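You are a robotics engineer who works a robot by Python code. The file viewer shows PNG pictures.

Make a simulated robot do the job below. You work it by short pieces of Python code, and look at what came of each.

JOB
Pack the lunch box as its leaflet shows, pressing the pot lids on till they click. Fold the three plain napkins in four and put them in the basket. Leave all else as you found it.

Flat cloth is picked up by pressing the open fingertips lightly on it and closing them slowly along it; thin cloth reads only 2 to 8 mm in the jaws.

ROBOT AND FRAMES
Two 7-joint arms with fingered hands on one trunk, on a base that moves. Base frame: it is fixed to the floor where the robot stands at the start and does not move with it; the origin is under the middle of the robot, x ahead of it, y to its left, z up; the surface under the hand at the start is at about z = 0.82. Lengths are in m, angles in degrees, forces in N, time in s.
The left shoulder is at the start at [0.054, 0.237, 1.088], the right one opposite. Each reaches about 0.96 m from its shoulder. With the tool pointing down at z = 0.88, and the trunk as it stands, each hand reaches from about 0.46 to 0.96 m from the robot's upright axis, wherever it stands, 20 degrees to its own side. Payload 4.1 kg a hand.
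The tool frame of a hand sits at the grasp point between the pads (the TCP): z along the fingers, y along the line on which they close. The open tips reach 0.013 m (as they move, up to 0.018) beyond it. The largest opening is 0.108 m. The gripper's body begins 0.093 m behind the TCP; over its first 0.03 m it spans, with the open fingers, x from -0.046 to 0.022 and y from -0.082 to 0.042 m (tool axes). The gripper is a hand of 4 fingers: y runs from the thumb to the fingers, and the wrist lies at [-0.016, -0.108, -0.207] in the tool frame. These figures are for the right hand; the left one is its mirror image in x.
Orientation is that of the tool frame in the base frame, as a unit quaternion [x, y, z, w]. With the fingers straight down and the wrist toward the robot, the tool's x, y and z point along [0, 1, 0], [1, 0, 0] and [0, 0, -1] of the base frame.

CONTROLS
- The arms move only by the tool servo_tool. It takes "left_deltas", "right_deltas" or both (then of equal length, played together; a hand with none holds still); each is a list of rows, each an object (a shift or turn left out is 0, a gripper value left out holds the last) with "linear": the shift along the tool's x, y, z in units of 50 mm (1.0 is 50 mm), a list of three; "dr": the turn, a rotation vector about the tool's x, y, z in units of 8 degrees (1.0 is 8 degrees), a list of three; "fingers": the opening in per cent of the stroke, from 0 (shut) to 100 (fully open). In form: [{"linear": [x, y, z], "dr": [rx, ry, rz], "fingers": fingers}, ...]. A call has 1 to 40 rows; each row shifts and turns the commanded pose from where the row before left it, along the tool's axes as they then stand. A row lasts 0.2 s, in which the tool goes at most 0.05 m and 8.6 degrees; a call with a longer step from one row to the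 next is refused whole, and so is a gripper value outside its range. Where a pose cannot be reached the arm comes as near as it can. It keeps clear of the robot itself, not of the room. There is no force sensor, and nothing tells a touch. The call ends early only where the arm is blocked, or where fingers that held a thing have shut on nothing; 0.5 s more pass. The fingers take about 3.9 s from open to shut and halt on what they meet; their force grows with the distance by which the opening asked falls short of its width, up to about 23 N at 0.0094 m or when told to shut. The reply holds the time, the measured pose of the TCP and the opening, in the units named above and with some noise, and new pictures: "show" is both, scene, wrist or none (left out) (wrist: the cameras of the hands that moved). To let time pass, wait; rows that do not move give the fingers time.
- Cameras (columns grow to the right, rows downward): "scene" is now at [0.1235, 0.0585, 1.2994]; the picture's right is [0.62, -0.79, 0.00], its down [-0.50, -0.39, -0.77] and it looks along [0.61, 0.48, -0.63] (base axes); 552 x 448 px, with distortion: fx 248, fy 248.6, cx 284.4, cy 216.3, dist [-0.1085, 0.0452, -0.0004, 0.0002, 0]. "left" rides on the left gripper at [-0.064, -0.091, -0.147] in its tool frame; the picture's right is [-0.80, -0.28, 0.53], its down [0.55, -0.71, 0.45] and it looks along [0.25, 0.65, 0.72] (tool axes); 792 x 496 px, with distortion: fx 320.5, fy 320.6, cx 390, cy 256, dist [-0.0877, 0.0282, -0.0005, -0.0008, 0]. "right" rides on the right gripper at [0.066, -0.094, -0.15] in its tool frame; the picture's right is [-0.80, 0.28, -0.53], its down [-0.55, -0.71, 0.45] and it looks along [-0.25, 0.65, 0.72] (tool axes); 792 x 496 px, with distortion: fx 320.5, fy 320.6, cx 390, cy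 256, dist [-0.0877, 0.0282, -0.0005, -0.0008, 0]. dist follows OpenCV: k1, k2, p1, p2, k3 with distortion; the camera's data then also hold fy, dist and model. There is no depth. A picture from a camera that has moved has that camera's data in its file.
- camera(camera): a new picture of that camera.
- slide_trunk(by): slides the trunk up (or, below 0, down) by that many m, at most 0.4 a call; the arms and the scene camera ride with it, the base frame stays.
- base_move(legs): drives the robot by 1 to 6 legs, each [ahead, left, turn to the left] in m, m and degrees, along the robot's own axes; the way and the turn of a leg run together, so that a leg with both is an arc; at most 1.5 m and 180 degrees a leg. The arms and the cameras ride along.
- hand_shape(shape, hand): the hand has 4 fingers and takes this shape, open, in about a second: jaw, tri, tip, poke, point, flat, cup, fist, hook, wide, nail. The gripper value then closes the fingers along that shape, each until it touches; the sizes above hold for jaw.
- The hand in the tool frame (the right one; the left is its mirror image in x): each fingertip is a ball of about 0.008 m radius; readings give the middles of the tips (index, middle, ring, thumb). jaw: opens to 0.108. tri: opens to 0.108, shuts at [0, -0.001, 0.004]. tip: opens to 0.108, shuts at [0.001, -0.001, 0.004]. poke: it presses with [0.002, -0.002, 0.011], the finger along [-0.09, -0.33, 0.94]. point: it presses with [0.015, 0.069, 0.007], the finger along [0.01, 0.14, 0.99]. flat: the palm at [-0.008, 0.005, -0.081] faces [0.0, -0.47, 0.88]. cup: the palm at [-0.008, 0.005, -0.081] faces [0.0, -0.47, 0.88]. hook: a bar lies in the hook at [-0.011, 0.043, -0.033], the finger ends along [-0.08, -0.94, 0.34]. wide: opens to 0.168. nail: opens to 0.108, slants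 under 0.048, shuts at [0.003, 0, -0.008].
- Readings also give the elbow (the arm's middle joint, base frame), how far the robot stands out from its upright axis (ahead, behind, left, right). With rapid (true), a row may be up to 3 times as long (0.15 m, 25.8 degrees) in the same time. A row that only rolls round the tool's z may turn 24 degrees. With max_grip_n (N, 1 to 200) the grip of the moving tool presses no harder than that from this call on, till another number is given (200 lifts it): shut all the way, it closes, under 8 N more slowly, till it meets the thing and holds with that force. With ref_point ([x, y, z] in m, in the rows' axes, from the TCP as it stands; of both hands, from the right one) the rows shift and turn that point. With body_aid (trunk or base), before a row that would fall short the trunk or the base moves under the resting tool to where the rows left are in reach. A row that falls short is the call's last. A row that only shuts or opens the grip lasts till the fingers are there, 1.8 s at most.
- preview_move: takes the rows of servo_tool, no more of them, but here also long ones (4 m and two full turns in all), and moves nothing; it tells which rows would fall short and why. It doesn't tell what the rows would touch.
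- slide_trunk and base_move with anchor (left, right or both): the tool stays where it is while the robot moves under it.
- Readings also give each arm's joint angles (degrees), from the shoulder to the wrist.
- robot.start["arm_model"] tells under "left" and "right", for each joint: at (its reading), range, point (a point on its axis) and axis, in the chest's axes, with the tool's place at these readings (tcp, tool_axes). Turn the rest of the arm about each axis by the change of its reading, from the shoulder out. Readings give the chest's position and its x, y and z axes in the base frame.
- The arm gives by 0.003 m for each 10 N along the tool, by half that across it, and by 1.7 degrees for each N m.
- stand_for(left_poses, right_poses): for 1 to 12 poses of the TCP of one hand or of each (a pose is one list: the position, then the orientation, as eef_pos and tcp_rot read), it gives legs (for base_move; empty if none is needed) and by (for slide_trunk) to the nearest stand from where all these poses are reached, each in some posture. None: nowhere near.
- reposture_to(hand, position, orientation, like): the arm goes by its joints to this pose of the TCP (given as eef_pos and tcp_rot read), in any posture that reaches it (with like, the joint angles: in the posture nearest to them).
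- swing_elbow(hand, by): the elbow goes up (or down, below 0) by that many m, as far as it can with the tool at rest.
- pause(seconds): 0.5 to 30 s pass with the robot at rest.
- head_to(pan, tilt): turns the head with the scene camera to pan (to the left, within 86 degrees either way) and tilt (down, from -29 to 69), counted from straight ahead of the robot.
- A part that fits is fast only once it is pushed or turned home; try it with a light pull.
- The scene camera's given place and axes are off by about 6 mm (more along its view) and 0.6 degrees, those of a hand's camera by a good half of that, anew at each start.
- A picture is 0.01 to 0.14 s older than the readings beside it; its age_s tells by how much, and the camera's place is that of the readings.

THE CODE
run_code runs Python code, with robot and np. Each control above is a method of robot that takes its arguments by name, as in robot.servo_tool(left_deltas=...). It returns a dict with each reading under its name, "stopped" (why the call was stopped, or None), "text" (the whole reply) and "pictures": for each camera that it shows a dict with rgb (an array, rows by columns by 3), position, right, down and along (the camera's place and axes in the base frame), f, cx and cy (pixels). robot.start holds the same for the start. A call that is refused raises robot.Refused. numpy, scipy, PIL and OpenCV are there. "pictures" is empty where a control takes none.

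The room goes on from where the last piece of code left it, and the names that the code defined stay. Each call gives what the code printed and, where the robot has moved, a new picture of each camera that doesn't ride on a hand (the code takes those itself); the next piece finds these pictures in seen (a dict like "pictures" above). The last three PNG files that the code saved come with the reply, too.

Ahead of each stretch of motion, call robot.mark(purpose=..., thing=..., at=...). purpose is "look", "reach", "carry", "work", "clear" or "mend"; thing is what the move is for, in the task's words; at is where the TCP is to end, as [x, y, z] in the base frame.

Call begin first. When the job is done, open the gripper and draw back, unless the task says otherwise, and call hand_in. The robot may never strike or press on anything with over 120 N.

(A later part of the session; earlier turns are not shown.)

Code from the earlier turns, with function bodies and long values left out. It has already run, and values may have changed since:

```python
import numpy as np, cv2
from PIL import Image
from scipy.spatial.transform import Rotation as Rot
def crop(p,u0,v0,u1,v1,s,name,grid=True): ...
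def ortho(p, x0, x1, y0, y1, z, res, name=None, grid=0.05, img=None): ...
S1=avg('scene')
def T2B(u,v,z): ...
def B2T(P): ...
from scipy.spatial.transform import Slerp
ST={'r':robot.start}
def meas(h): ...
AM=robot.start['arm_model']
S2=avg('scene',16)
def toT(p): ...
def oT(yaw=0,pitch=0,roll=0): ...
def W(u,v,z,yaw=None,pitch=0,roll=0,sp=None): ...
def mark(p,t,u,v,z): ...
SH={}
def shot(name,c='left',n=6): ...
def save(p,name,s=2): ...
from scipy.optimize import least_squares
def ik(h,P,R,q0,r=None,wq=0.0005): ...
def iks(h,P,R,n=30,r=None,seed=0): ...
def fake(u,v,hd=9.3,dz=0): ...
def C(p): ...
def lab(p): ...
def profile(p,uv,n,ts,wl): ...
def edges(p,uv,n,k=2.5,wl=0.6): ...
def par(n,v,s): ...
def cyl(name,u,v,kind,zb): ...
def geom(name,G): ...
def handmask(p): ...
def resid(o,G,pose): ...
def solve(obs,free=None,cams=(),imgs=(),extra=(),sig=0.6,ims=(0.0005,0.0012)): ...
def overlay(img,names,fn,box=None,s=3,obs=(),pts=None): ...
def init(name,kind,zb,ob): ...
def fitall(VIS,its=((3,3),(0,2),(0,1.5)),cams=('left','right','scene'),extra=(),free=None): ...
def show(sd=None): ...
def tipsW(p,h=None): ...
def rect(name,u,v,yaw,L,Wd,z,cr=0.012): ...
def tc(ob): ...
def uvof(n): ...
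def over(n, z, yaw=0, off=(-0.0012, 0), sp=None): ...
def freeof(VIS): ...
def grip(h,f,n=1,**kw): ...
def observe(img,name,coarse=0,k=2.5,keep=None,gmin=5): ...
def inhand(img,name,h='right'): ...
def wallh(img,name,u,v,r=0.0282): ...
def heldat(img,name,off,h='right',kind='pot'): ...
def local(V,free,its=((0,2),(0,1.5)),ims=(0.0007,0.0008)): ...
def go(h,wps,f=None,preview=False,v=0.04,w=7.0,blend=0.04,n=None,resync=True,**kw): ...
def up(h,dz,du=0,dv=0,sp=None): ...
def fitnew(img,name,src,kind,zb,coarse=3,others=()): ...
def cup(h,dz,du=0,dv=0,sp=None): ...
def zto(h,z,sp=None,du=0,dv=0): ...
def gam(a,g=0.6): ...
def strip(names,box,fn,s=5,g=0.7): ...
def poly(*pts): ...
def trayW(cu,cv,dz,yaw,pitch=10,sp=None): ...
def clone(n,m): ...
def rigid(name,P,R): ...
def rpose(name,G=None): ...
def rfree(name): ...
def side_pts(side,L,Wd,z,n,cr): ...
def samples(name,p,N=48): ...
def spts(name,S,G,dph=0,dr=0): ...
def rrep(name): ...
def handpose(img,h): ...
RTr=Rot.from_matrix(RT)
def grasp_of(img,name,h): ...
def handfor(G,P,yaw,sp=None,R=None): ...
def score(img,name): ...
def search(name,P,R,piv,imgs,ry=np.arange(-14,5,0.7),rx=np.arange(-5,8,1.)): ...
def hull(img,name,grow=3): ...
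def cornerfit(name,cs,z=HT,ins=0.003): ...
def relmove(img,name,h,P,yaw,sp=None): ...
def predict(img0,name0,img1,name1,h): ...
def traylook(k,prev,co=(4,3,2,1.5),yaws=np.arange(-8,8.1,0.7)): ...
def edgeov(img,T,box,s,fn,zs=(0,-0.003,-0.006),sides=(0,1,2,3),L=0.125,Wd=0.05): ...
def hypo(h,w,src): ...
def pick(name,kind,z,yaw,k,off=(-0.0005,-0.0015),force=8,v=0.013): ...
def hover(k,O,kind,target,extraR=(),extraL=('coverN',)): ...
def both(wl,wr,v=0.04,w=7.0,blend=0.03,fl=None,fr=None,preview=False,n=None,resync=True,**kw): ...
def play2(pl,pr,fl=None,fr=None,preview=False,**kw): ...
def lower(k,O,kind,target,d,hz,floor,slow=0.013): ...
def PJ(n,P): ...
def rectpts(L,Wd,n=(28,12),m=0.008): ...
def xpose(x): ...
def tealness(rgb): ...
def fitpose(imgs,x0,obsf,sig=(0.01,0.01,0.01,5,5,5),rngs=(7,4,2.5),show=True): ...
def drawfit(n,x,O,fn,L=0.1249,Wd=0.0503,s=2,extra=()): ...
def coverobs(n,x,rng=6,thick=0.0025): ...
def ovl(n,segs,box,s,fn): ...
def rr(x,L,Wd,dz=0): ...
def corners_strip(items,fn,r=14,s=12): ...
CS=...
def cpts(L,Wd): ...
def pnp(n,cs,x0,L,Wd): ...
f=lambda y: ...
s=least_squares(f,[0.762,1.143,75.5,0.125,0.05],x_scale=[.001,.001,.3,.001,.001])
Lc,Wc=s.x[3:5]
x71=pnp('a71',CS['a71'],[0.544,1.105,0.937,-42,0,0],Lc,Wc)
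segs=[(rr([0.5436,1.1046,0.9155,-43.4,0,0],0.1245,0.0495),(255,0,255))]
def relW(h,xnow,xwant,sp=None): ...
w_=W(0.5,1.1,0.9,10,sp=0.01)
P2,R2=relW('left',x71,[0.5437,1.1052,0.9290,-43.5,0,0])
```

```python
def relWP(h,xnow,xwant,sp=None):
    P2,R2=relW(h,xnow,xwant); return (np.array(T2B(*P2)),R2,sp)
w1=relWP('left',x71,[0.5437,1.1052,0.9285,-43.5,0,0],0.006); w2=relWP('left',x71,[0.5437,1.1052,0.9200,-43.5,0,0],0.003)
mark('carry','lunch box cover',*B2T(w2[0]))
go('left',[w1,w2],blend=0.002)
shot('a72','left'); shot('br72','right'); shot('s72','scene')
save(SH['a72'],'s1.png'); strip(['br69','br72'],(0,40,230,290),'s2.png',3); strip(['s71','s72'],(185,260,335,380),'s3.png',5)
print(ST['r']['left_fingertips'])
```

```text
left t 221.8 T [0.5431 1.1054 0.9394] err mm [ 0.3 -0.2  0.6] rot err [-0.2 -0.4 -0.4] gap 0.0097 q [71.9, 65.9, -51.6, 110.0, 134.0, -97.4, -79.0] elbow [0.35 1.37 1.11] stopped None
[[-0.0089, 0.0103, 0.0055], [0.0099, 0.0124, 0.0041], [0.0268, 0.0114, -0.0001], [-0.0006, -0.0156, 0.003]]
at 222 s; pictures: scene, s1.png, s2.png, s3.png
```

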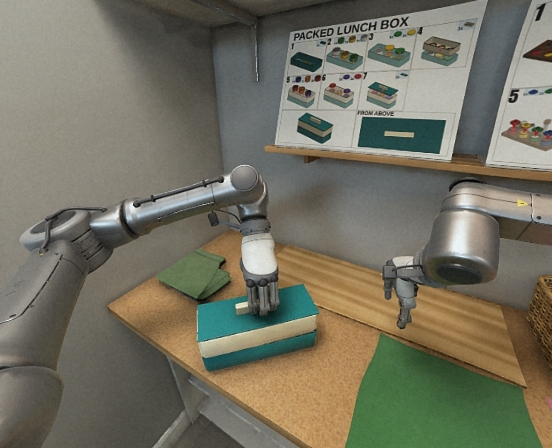

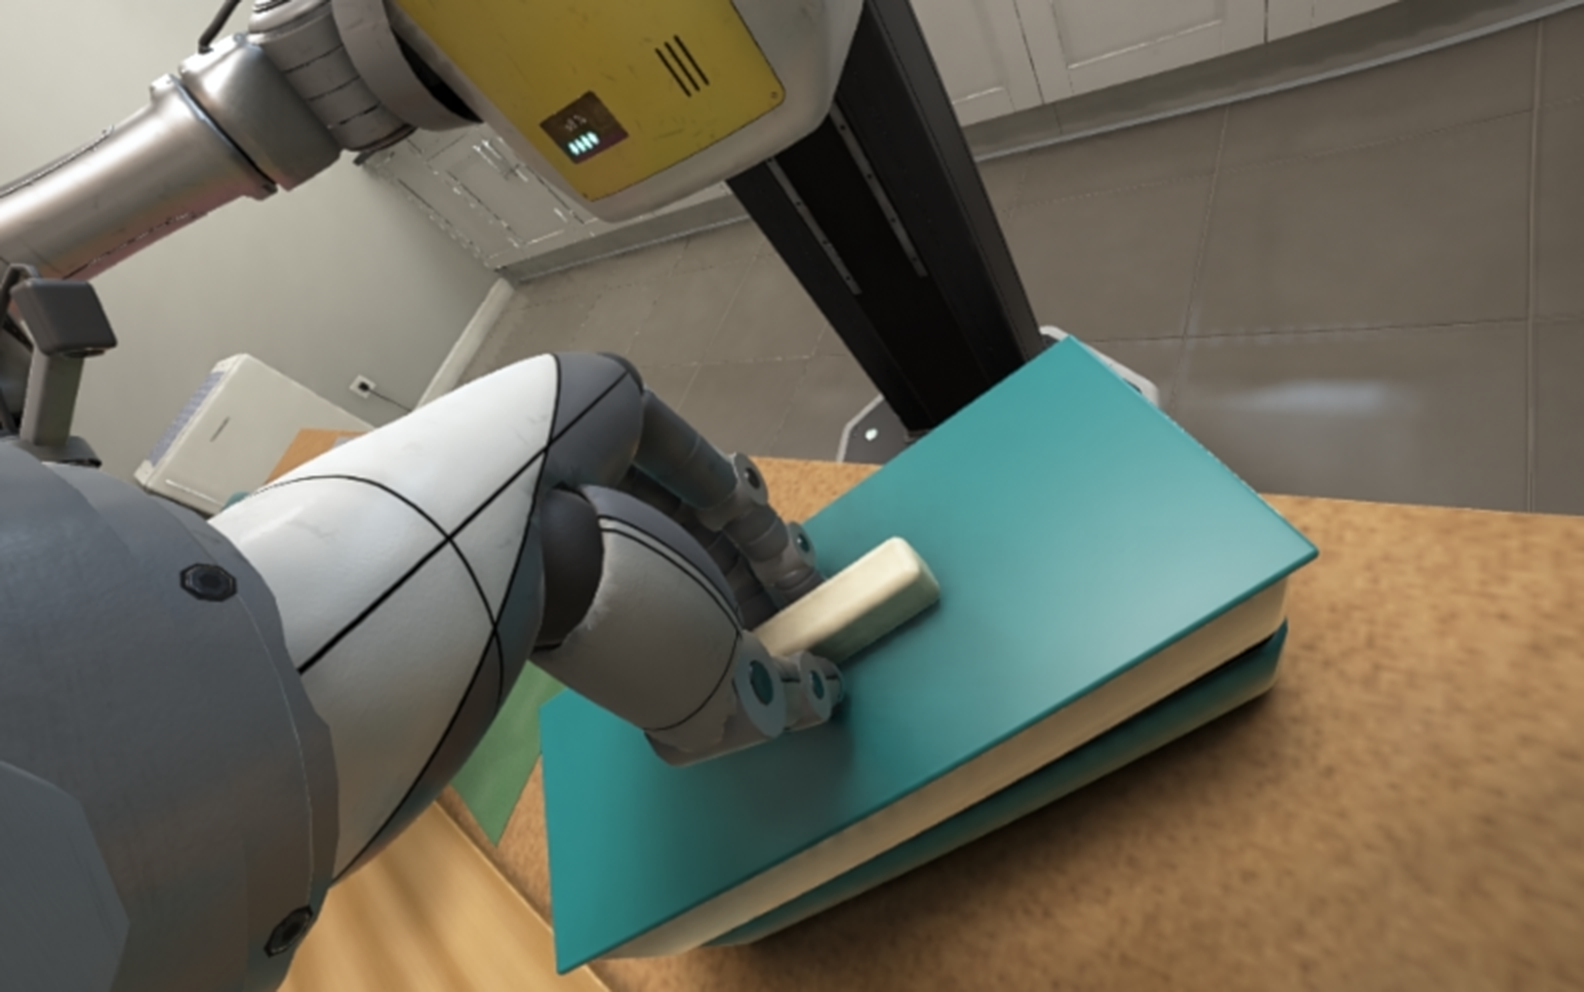

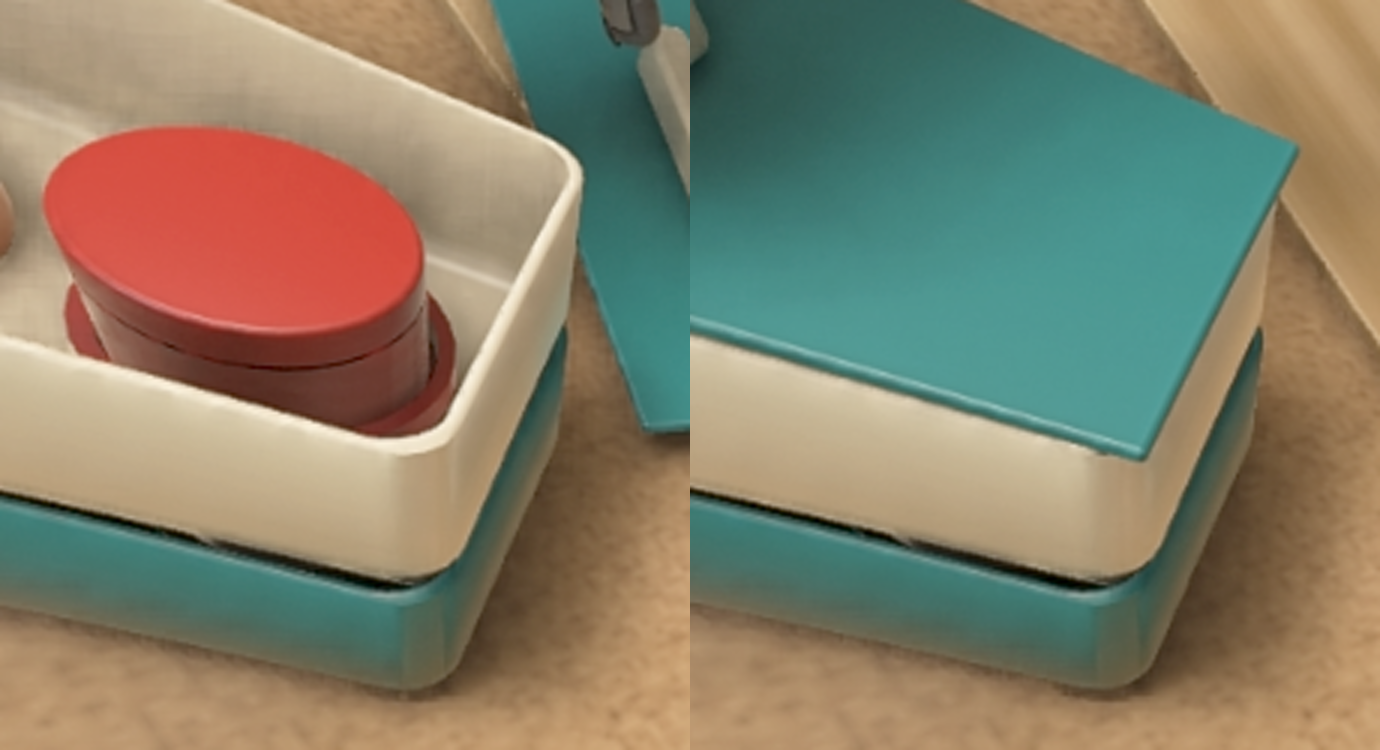

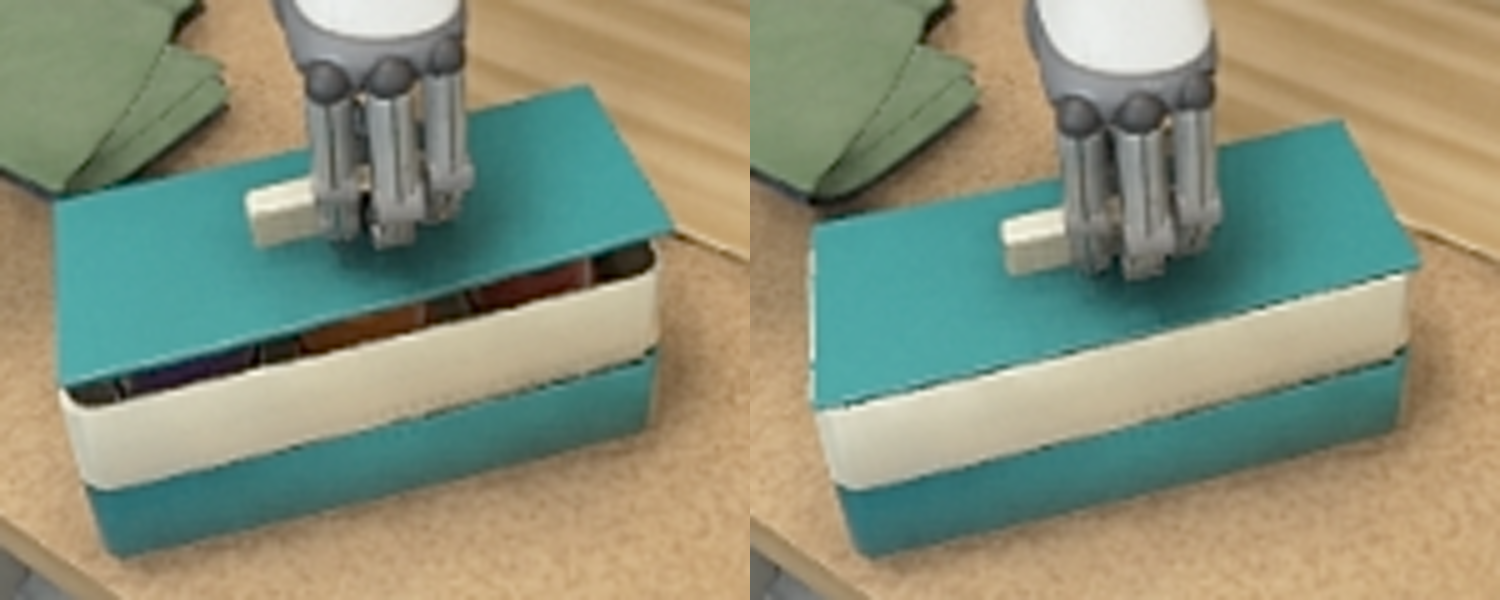

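```python
CS['a72']=[(534.6,167.2),(658.8,275.4),(277.6,484.8),(268.8,353.0)]
corners_strip([('a72',)+c for c in CS['a72']]+[('a71',)+c for c in CS['a71']],'s1.png')
x72=pnp('a72',CS['a72'],x71,Lc,Wc)
crop(SH['s72'],185,275,335,380,10,'s2.png'); crop(SH['a72'],480,140,690,380,5,'s3.png')
```

```text
a72 [ 5.4420e-01  1.1050e+00  9.2100e-01 -4.3931e+01 -1.3100e-02  3.3760e-01] [ 0.3 -0.2 -0.3  0.  -0.   0.4  0.2 -0.4]
at 222 s; pictures: s1.png, s2.png, s3.png
```

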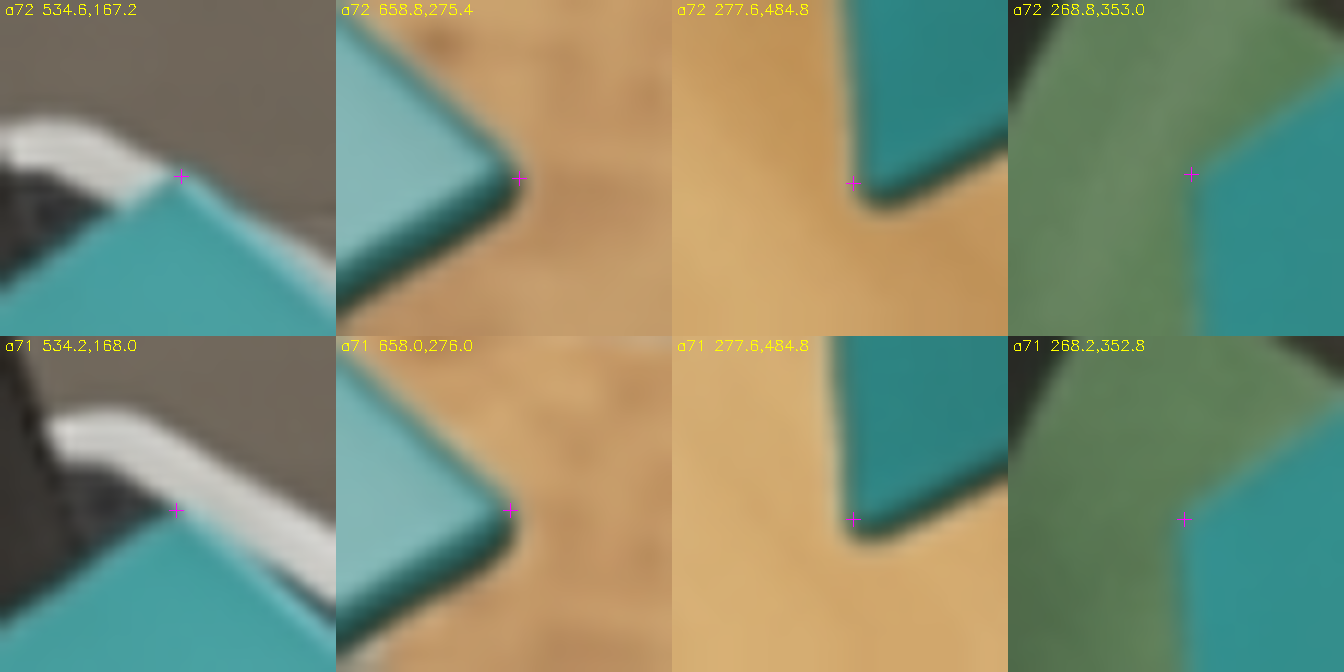

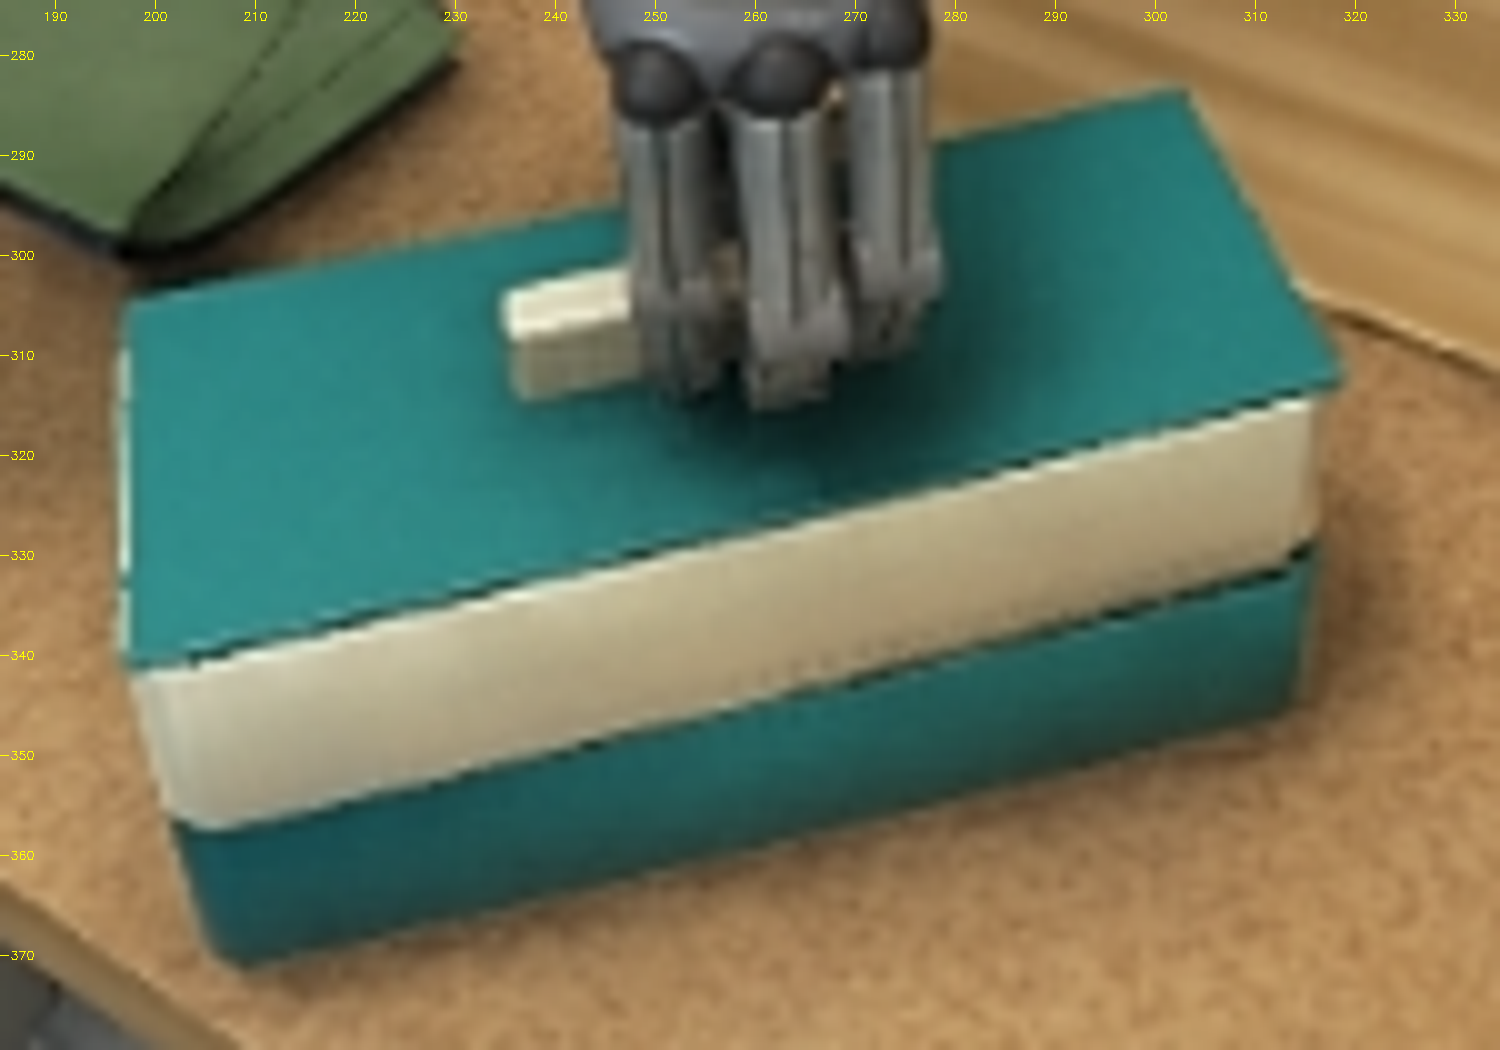

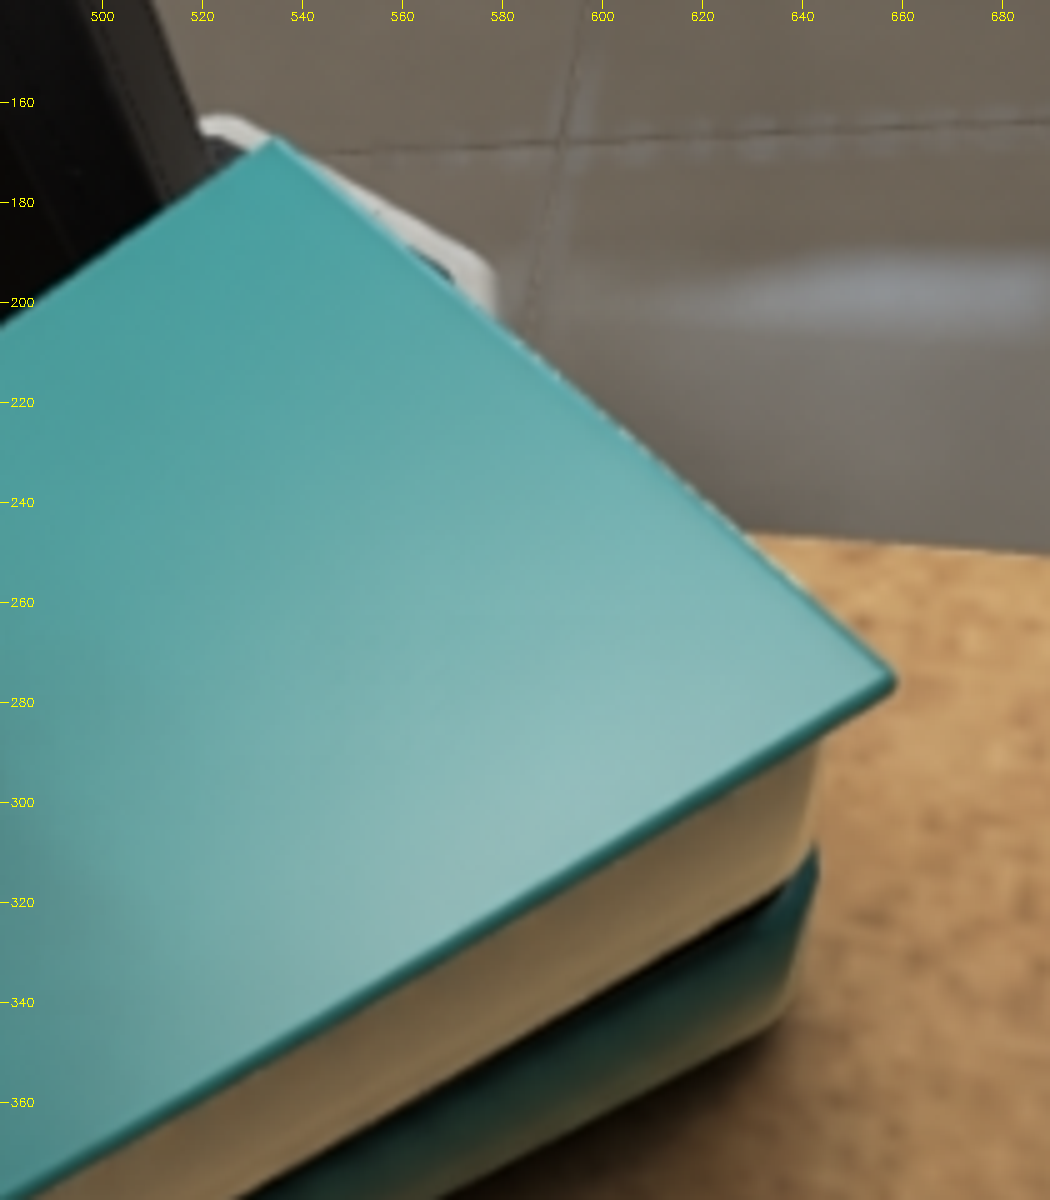

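```python
mark('work','lunch box cover: seat it',0.5412,1.1062,0.9365)
go('left',[cup('left',-0.0005,-0.0016,0.0007),cup('left',-0.0025,-0.0016,0.0007)],v=0.0015,blend=0.0005,resync=False)
shot('a73','left'); shot('br73','right'); shot('s73','scene')
strip(['br72','br73'],(0,40,230,290),'s2.png',3); strip(['s72','s73'],(185,270,335,380),'s3.png',5)
corners_strip([('a73',)+c for c in CS['a72']],'s1.png')
```

```text
left t 223.1 T [0.542  1.1061 0.939 ] err mm [ 0.8 -0.2  2.7] rot err [ 0.1 -0.6 -0.4] gap 0.0111 q [71.8, 66.1, -51.6, 110.2, 133.8, -97.3, -79.1] elbow [0.35 1.37 1.11] stopped None
at 223 s; pictures: scene, s2.png, s3.png, s1.png
```

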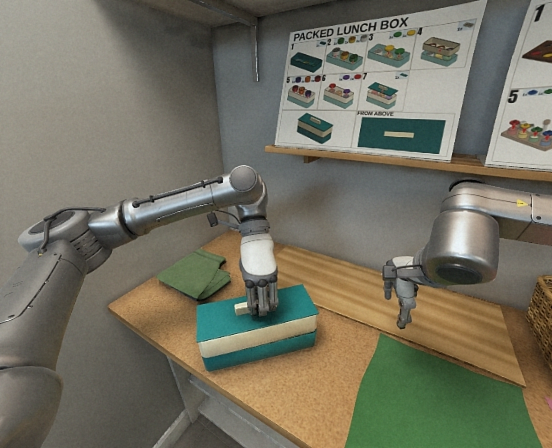

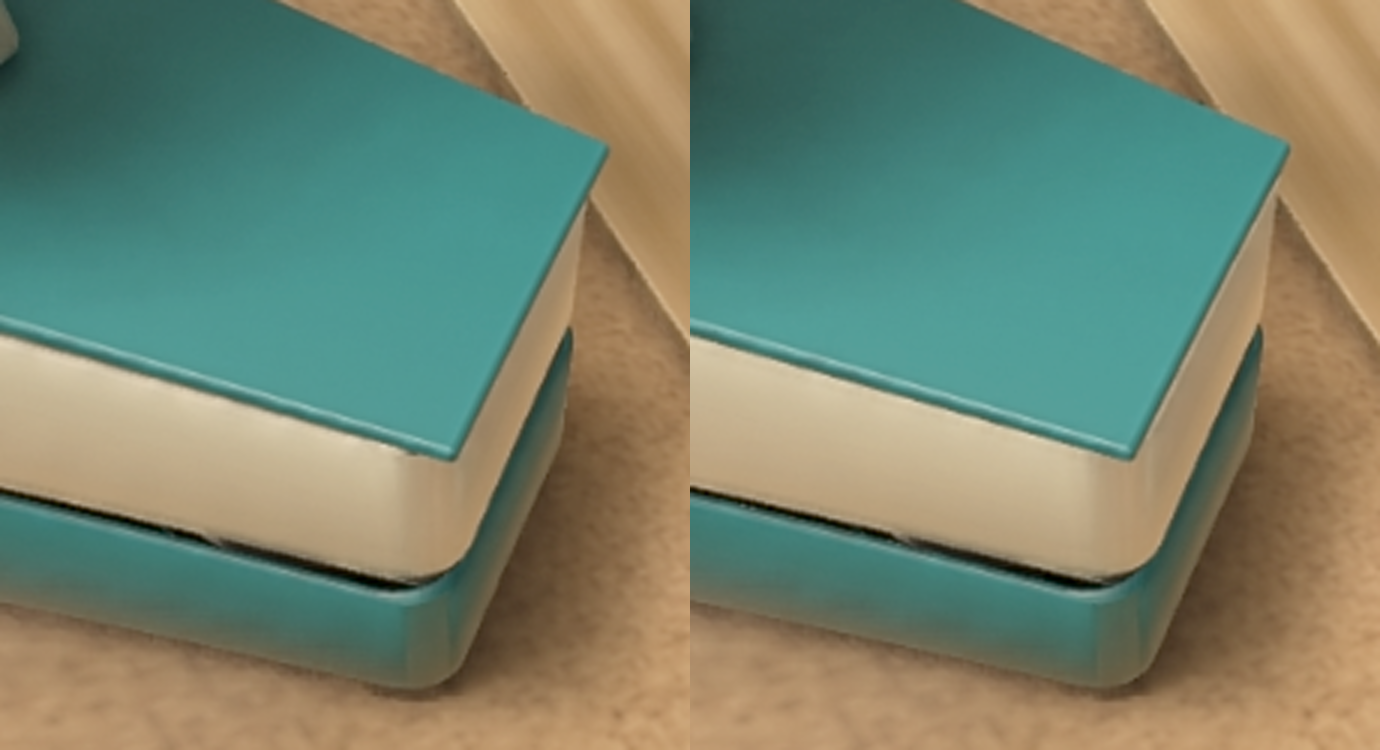

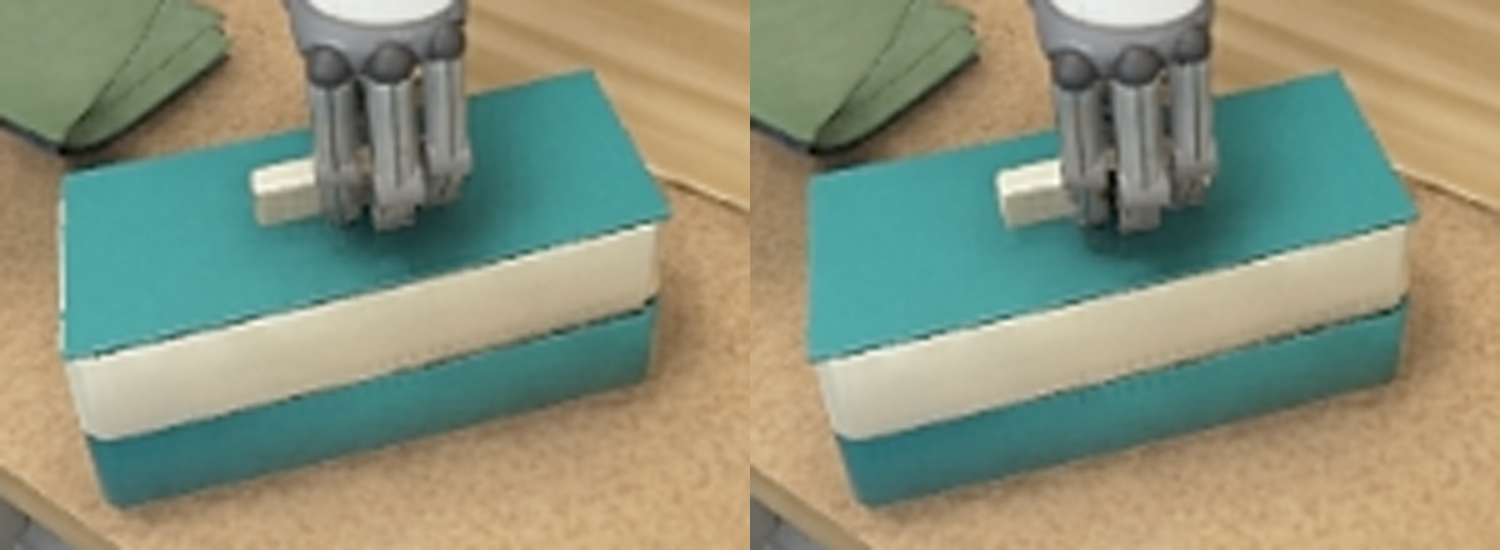

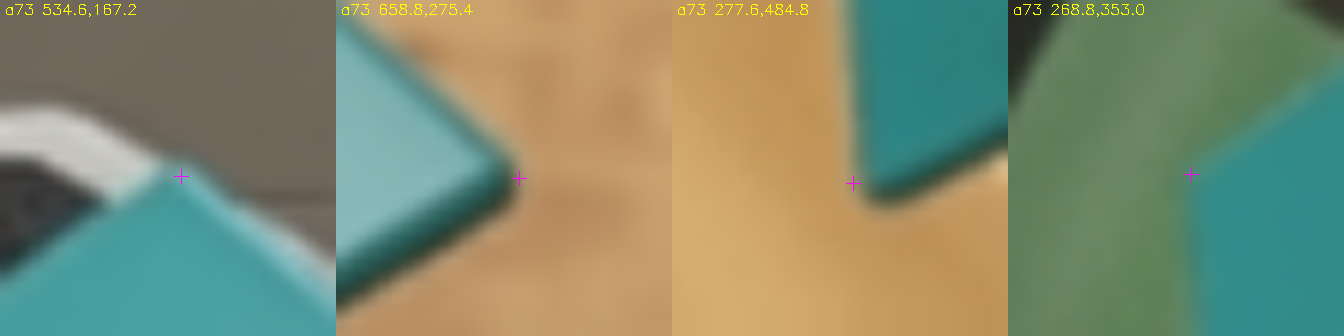

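```python
r=ST['r']; qL=np.array(r['left_joint angles']); qR=np.array(r['right_joint angles'])
print(r['robot x, y, heading'],r['chest position'],r['trunk travel left (down, up)'],r['stands out'])
print(AM['left']['range'], AM['right']['range'])
w=W(0.567,0.845,0.835,0)
print(ik('left',w[0],w[1],qL,fake(0.0,0.735)))
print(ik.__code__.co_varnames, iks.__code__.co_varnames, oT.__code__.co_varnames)
print(iks('left',w[0],w[1],r=fake(0.0,0.735)))
print(W(0.5,0.5,0.9,0,30,0)[1].as_matrix().round(2), W(0.5,0.5,0.9,0,0,30)[1].as_matrix().round(2))
```

```text
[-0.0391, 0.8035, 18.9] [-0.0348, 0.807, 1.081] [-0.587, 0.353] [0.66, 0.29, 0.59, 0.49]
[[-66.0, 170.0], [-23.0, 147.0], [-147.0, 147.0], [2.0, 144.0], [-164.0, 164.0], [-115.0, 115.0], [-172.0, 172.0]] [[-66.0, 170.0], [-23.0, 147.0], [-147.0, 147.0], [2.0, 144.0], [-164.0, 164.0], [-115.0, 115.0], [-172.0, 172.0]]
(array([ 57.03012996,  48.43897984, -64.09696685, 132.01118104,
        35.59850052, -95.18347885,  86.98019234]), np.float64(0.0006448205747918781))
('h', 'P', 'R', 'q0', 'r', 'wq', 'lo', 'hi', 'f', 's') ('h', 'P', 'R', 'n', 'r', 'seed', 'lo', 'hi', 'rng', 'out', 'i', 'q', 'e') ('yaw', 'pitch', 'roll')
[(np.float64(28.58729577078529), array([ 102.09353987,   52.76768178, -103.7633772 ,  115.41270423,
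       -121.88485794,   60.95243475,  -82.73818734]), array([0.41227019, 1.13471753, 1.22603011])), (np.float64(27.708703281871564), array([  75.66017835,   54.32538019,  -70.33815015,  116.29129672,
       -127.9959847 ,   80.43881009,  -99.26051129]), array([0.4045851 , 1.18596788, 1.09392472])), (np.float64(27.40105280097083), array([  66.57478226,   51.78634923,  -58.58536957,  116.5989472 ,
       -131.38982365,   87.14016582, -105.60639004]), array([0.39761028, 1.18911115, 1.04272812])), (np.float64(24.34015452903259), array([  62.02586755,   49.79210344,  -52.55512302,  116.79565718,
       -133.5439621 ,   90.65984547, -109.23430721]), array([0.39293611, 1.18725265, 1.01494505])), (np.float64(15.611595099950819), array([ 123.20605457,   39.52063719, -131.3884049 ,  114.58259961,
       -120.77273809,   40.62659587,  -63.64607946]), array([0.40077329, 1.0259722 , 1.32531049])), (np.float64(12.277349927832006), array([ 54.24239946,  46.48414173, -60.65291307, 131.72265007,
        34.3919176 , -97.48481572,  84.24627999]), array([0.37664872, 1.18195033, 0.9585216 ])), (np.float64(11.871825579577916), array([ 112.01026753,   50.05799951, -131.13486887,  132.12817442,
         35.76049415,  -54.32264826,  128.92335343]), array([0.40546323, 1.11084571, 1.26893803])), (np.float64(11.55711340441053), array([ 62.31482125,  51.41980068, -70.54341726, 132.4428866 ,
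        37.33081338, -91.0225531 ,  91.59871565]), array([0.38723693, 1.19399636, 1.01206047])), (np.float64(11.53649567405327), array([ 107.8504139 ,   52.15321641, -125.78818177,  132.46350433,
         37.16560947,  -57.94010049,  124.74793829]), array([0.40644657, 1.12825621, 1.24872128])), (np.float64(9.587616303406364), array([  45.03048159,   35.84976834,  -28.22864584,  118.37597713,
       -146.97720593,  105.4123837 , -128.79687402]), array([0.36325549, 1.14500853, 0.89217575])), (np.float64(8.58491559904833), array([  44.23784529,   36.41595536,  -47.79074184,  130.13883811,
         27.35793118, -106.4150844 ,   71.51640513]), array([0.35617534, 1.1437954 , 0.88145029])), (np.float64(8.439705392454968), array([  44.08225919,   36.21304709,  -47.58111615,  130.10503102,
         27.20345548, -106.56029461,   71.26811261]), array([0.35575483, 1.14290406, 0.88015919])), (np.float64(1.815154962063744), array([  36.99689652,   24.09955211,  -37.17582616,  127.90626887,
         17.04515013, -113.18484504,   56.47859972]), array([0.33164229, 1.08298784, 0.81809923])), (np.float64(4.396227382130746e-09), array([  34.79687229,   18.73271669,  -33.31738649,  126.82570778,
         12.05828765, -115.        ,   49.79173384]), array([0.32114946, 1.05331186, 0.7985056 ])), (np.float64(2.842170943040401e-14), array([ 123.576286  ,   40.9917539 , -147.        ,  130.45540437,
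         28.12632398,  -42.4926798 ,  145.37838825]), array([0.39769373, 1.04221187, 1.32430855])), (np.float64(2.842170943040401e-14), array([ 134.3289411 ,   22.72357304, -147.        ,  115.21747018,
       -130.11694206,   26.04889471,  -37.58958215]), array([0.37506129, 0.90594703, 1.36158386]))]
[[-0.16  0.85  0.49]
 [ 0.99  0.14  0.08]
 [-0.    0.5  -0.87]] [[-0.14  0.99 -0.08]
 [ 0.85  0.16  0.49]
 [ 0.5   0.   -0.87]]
at 223 s; pictures: none, as the robot has not moved
```

```python
LO=np.array([a[0] for a in AM['left']['range']]); HI=np.array([a[1] for a in AM['left']['range']])
def marg(q): return float(np.minimum(q-LO,HI-q).min())
def chain(h,q,wps,r,steps=4,verbose=False):
    out=[]; prev=None
    for w in wps:
        if prev is None: seq=[(w[0],w[1])]
        else:
            sl=Slerp([0,1],Rot.concatenate([prev[1],w[1]])); seq=[(prev[0]+(w[0]-prev[0])*t,sl(t)) for t in np.linspace(0,1,steps+1)[1:]]
        for P,R in seq: q,e=ik(h,P,R,q,r)
        out.append((round(marg(q)),round(float(e),3)))
        if verbose: print('   ',B2T(w[0]).round(3),q.round(0),round(marg(q)),round(float(e),3))
        prev=w
    return out,q
qL0=np.array([62,51,-70,132,37,-91,91.]); qL1=np.array([90,55,-85,116,-125,72,-92.]); qR0=np.array([95,55,-75,112,-110,72,-112.])
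for bu in (0.03,0.0,-0.04,-0.08):
  for dz in (0,0.08):
    r_=fake(bu,0.735,9.3,dz)
    sL=[W(0.567,0.84,0.835,0),W(0.50,0.84,0.96,0),W(0.63,0.84,0.84,0,25),W(0.63,0.84,0.92,0,10),W(0.57,0.735,0.835,-90)]
    sR=[W(0.567,0.63,0.835,0),W(0.50,0.63,0.96,0),W(0.63,0.63,0.84,0,25),W(0.63,0.63,0.92,0,10),W(0.57,0.735,0.835,90),W(0.57,0.735,1.0,90),W(0.78,0.37,1.05,0,15),W(0.87,0.37,0.85,0)]
    print(bu,dz,'L0',chain('left',qL0,sL,r_)[0]); print('      L1',chain('left',qL1,sL,r_)[0]); print('      R',chain('right',qR0,sR,r_)[0])
```

```text
0.03 0 L0 [(7, 0.0), (0, 2.698), (14, 0.0), (12, 0.0), (27, 0.0)]
      L1 [(23, 0.0), (13, 0.0), (7, 0.0), (27, 0.0), (1, 0.0)]
      R [(23, 0.0), (14, 0.0), (7, 0.001), (27, 0.0), (1, 0.0), (0, 0.0), (14, 0.0), (0, 0.003)]
0.03 0.08 L0 [(12, 0.0), (0, 2.464), (22, 0.0), (15, 0.0), (30, 0.0)]
      L1 [(25, 0.0), (11, 0.0), (0, 0.0), (28, 0.0), (7, 0.0)]
      R [(25, 0.0), (11, 0.0), (0, 0.0), (28, 0.0), (10, 0.0), (9, 0.0), (23, 0.0), (0, 0.234)]
0.0 0 L0 [(12, 0.0), (0, 0.598), (19, 0.0), (17, 0.0), (33, 0.0)]
      L1 [(28, 0.0), (18, 0.0), (7, 0.0), (33, 0.0), (4, 0.002)]
      R [(28, 0.0), (18, 0.0), (7, 0.0), (33, 0.0), (0, 0.0), (0, 0.0), (17, 0.004), (0, 1.197)]
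0.0 0.08 L0 [(17, 0.0), (0, 0.057), (27, 0.0), (21, 0.0), (37, 0.0)]
      L1 [(30, 0.0), (16, 0.0), (0, 0.0), (31, 0.0), (11, 0.0)]
      R [(28, 0.0), (16, 0.0), (0, 0.0), (31, 0.0), (9, 0.0), (5, 0.0), (24, 0.001), (0, 1.501)]
-0.04 0 L0 [(19, 0.0), (5, 0.0), (25, 0.0), (24, 0.0), (42, 0.0)]
      L1 [(36, 0.0), (25, 0.0), (8, 0.0), (39, 0.0), (0, 0.0)]
      R [(36, 0.0), (25, 0.0), (8, 0.0), (38, 0.0), (0, 0.0), (0, 0.0), (0, 5.428), (0, 5.509)]
-0.04 0.08 L0 [(24, 0.0), (5, 0.0), (32, 0.0), (27, 0.0), (45, 0.0)]
      L1 [(32, 0.0), (23, 0.0), (0, 0.002), (32, 0.0), (1, 0.0)]
      R [(31, 0.0), (23, 0.0), (0, 0.0), (32, 0.0), (1, 0.0), (0, 0.0), (17, 0.004), (0, 3.467)]
-0.08 0 L0 [(27, 0.0), (12, 0.0), (32, 0.0), (32, 0.0), (52, 0.0)]
      L1 [(43, 0.0), (32, 0.0), (9, 0.0), (41, 0.0), (0, 0.0)]
      R [(41, 0.0), (33, 0.0), (9, 0.0), (39, 0.0), (0, 0.0), (0, 0.0), (0, 5.215), (0, 6.55)]
-0.08 0.08 L0 [(31, 0.0), (12, 0.0), (40, 0.0), (35, 0.0), (56, 0.0)]
      L1 [(35, 0.0), (31, 0.0), (1, 0.001), (34, 0.0), (0, 0.0)]
      R [(33, 0.0), (31, 0.0), (0, 0.0), (32, 0.0), (0, 0.0), (0, 0.0), (0, 3.586), (0, 6.373)]
at 223 s; pictures: none, as the robot has not moved
```

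```python
good=[]
for n,p in SH.items():
    try:
        c=C(n); X=np.array([[0.73,0.22,0.937],[0.73,0.54,0.937],[0.94,0.22,0.937],[0.94,0.54,0.937]])
        if ((X-c['position'])@np.array(c['along'])).min()<0.05: continue
        uv=PJ(n,X); H,Wd=p['rgb'].shape[:2]
        ang=np.degrees(np.arccos((((X-c['position'])/np.linalg.norm(X-c['position'],axis=1)[:,None])@np.array(c['along'])))).max()
        k=((uv[:,0]>0)&(uv[:,0]<Wd)&(uv[:,1]>0)&(uv[:,1]<H)).sum()
        if k>=3 and ang<60: good.append((n,int(k),np.round(c['position'],2).tolist()))
    except Exception as e: pass
print(good)
for nm in ('S0','S1','S2','R0','L0'):
    p=globals()[nm]; print(nm,np.round(p['position'],2),np.round(p['along'],2))
save(S1,'s1.png'); save(S2,'s2.png')
```

```text
[('b1', 4, [0.53, 0.58, 1.18]), ('S1', 4, [0.11, 0.07, 1.34]), ('S0', 4, [0.13, 0.03, 1.29]), ('a30', 4, [0.63, 1.28, 1.05]), ('a31', 3, [0.64, 1.28, 1.03]), ('a32', 3, [0.64, 1.28, 1.03]), ('a33', 4, [0.63, 1.28, 1.03]), ('a34', 4, [0.63, 1.28, 1.03]), ('a35', 4, [0.63, 1.28, 1.02]), ('a36', 4, [0.63, 1.28, 1.02]), ('a71', 4, [0.56, 1.22, 1.11]), ('a72', 3, [0.57, 1.22, 1.09]), ('a73', 3, [0.57, 1.22, 1.09])]
S0 [0.12 0.06 1.3 ] [ 0.61  0.48 -0.63]
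S1 [0.1  0.09 1.35] [ 0.46  0.87 -0.18]
S2 [0.06 0.83 1.32] [ 0.8   0.44 -0.41]
R0 [0.47 0.12 1.17] [ 0.65 -0.25 -0.72]
L0 [0.1  0.57 1.12] [ 0.65  0.25 -0.72]
at 223 s; pictures: s1.png, s2.png
```

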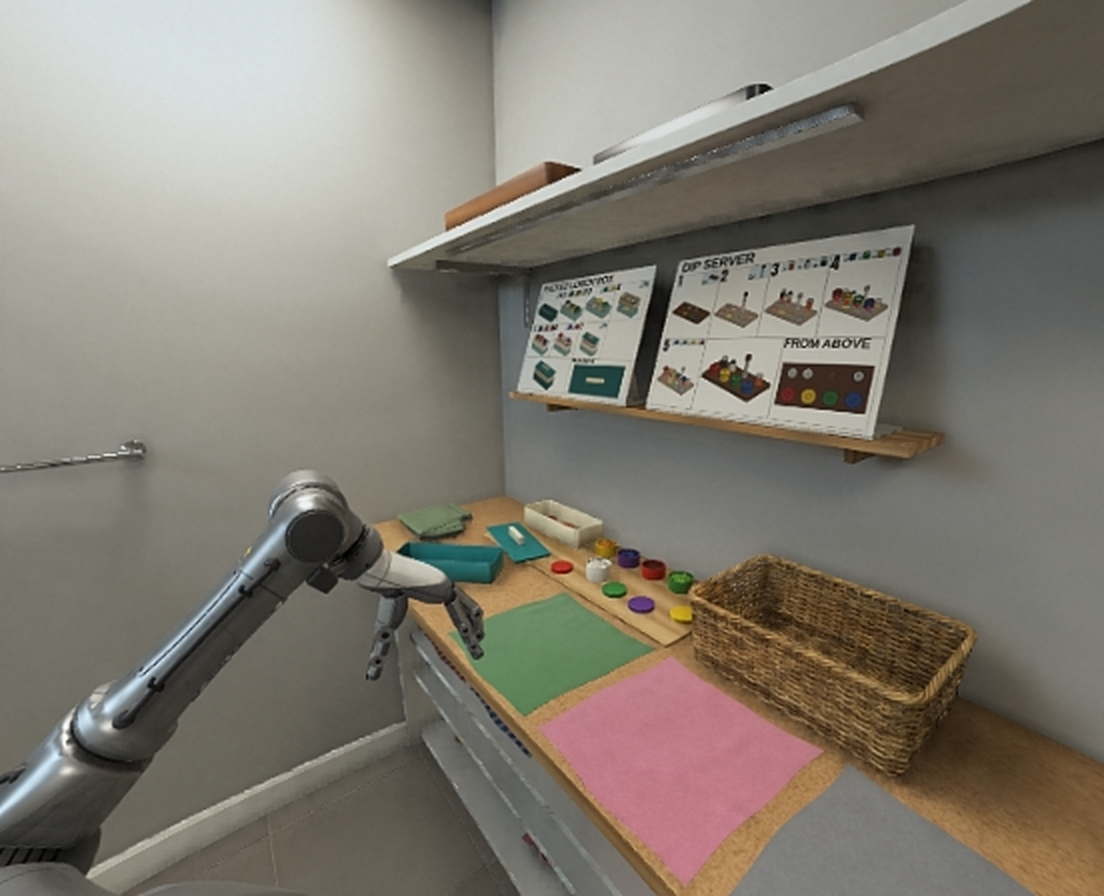

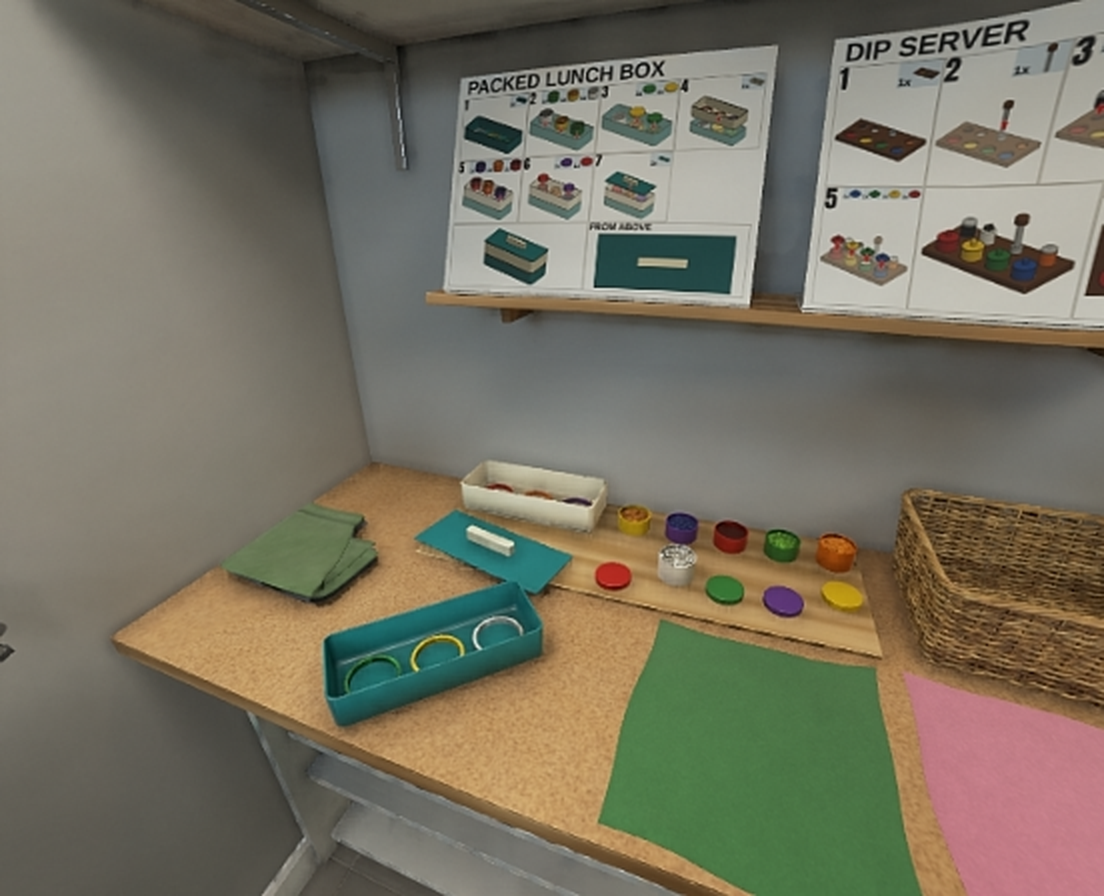

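```python
save(SH['b1'],'s1.png')
ortho(C('S0'),0.65,1.0,0.12,0.62,0.937,0.0005,'s2.png')
ortho(C('S0'),0.35,1.0,-0.1,0.95,0.8185,0.0008,'s3.png')
```

```text
at 223 s; pictures: s1.png, s2.png, s3.png
```

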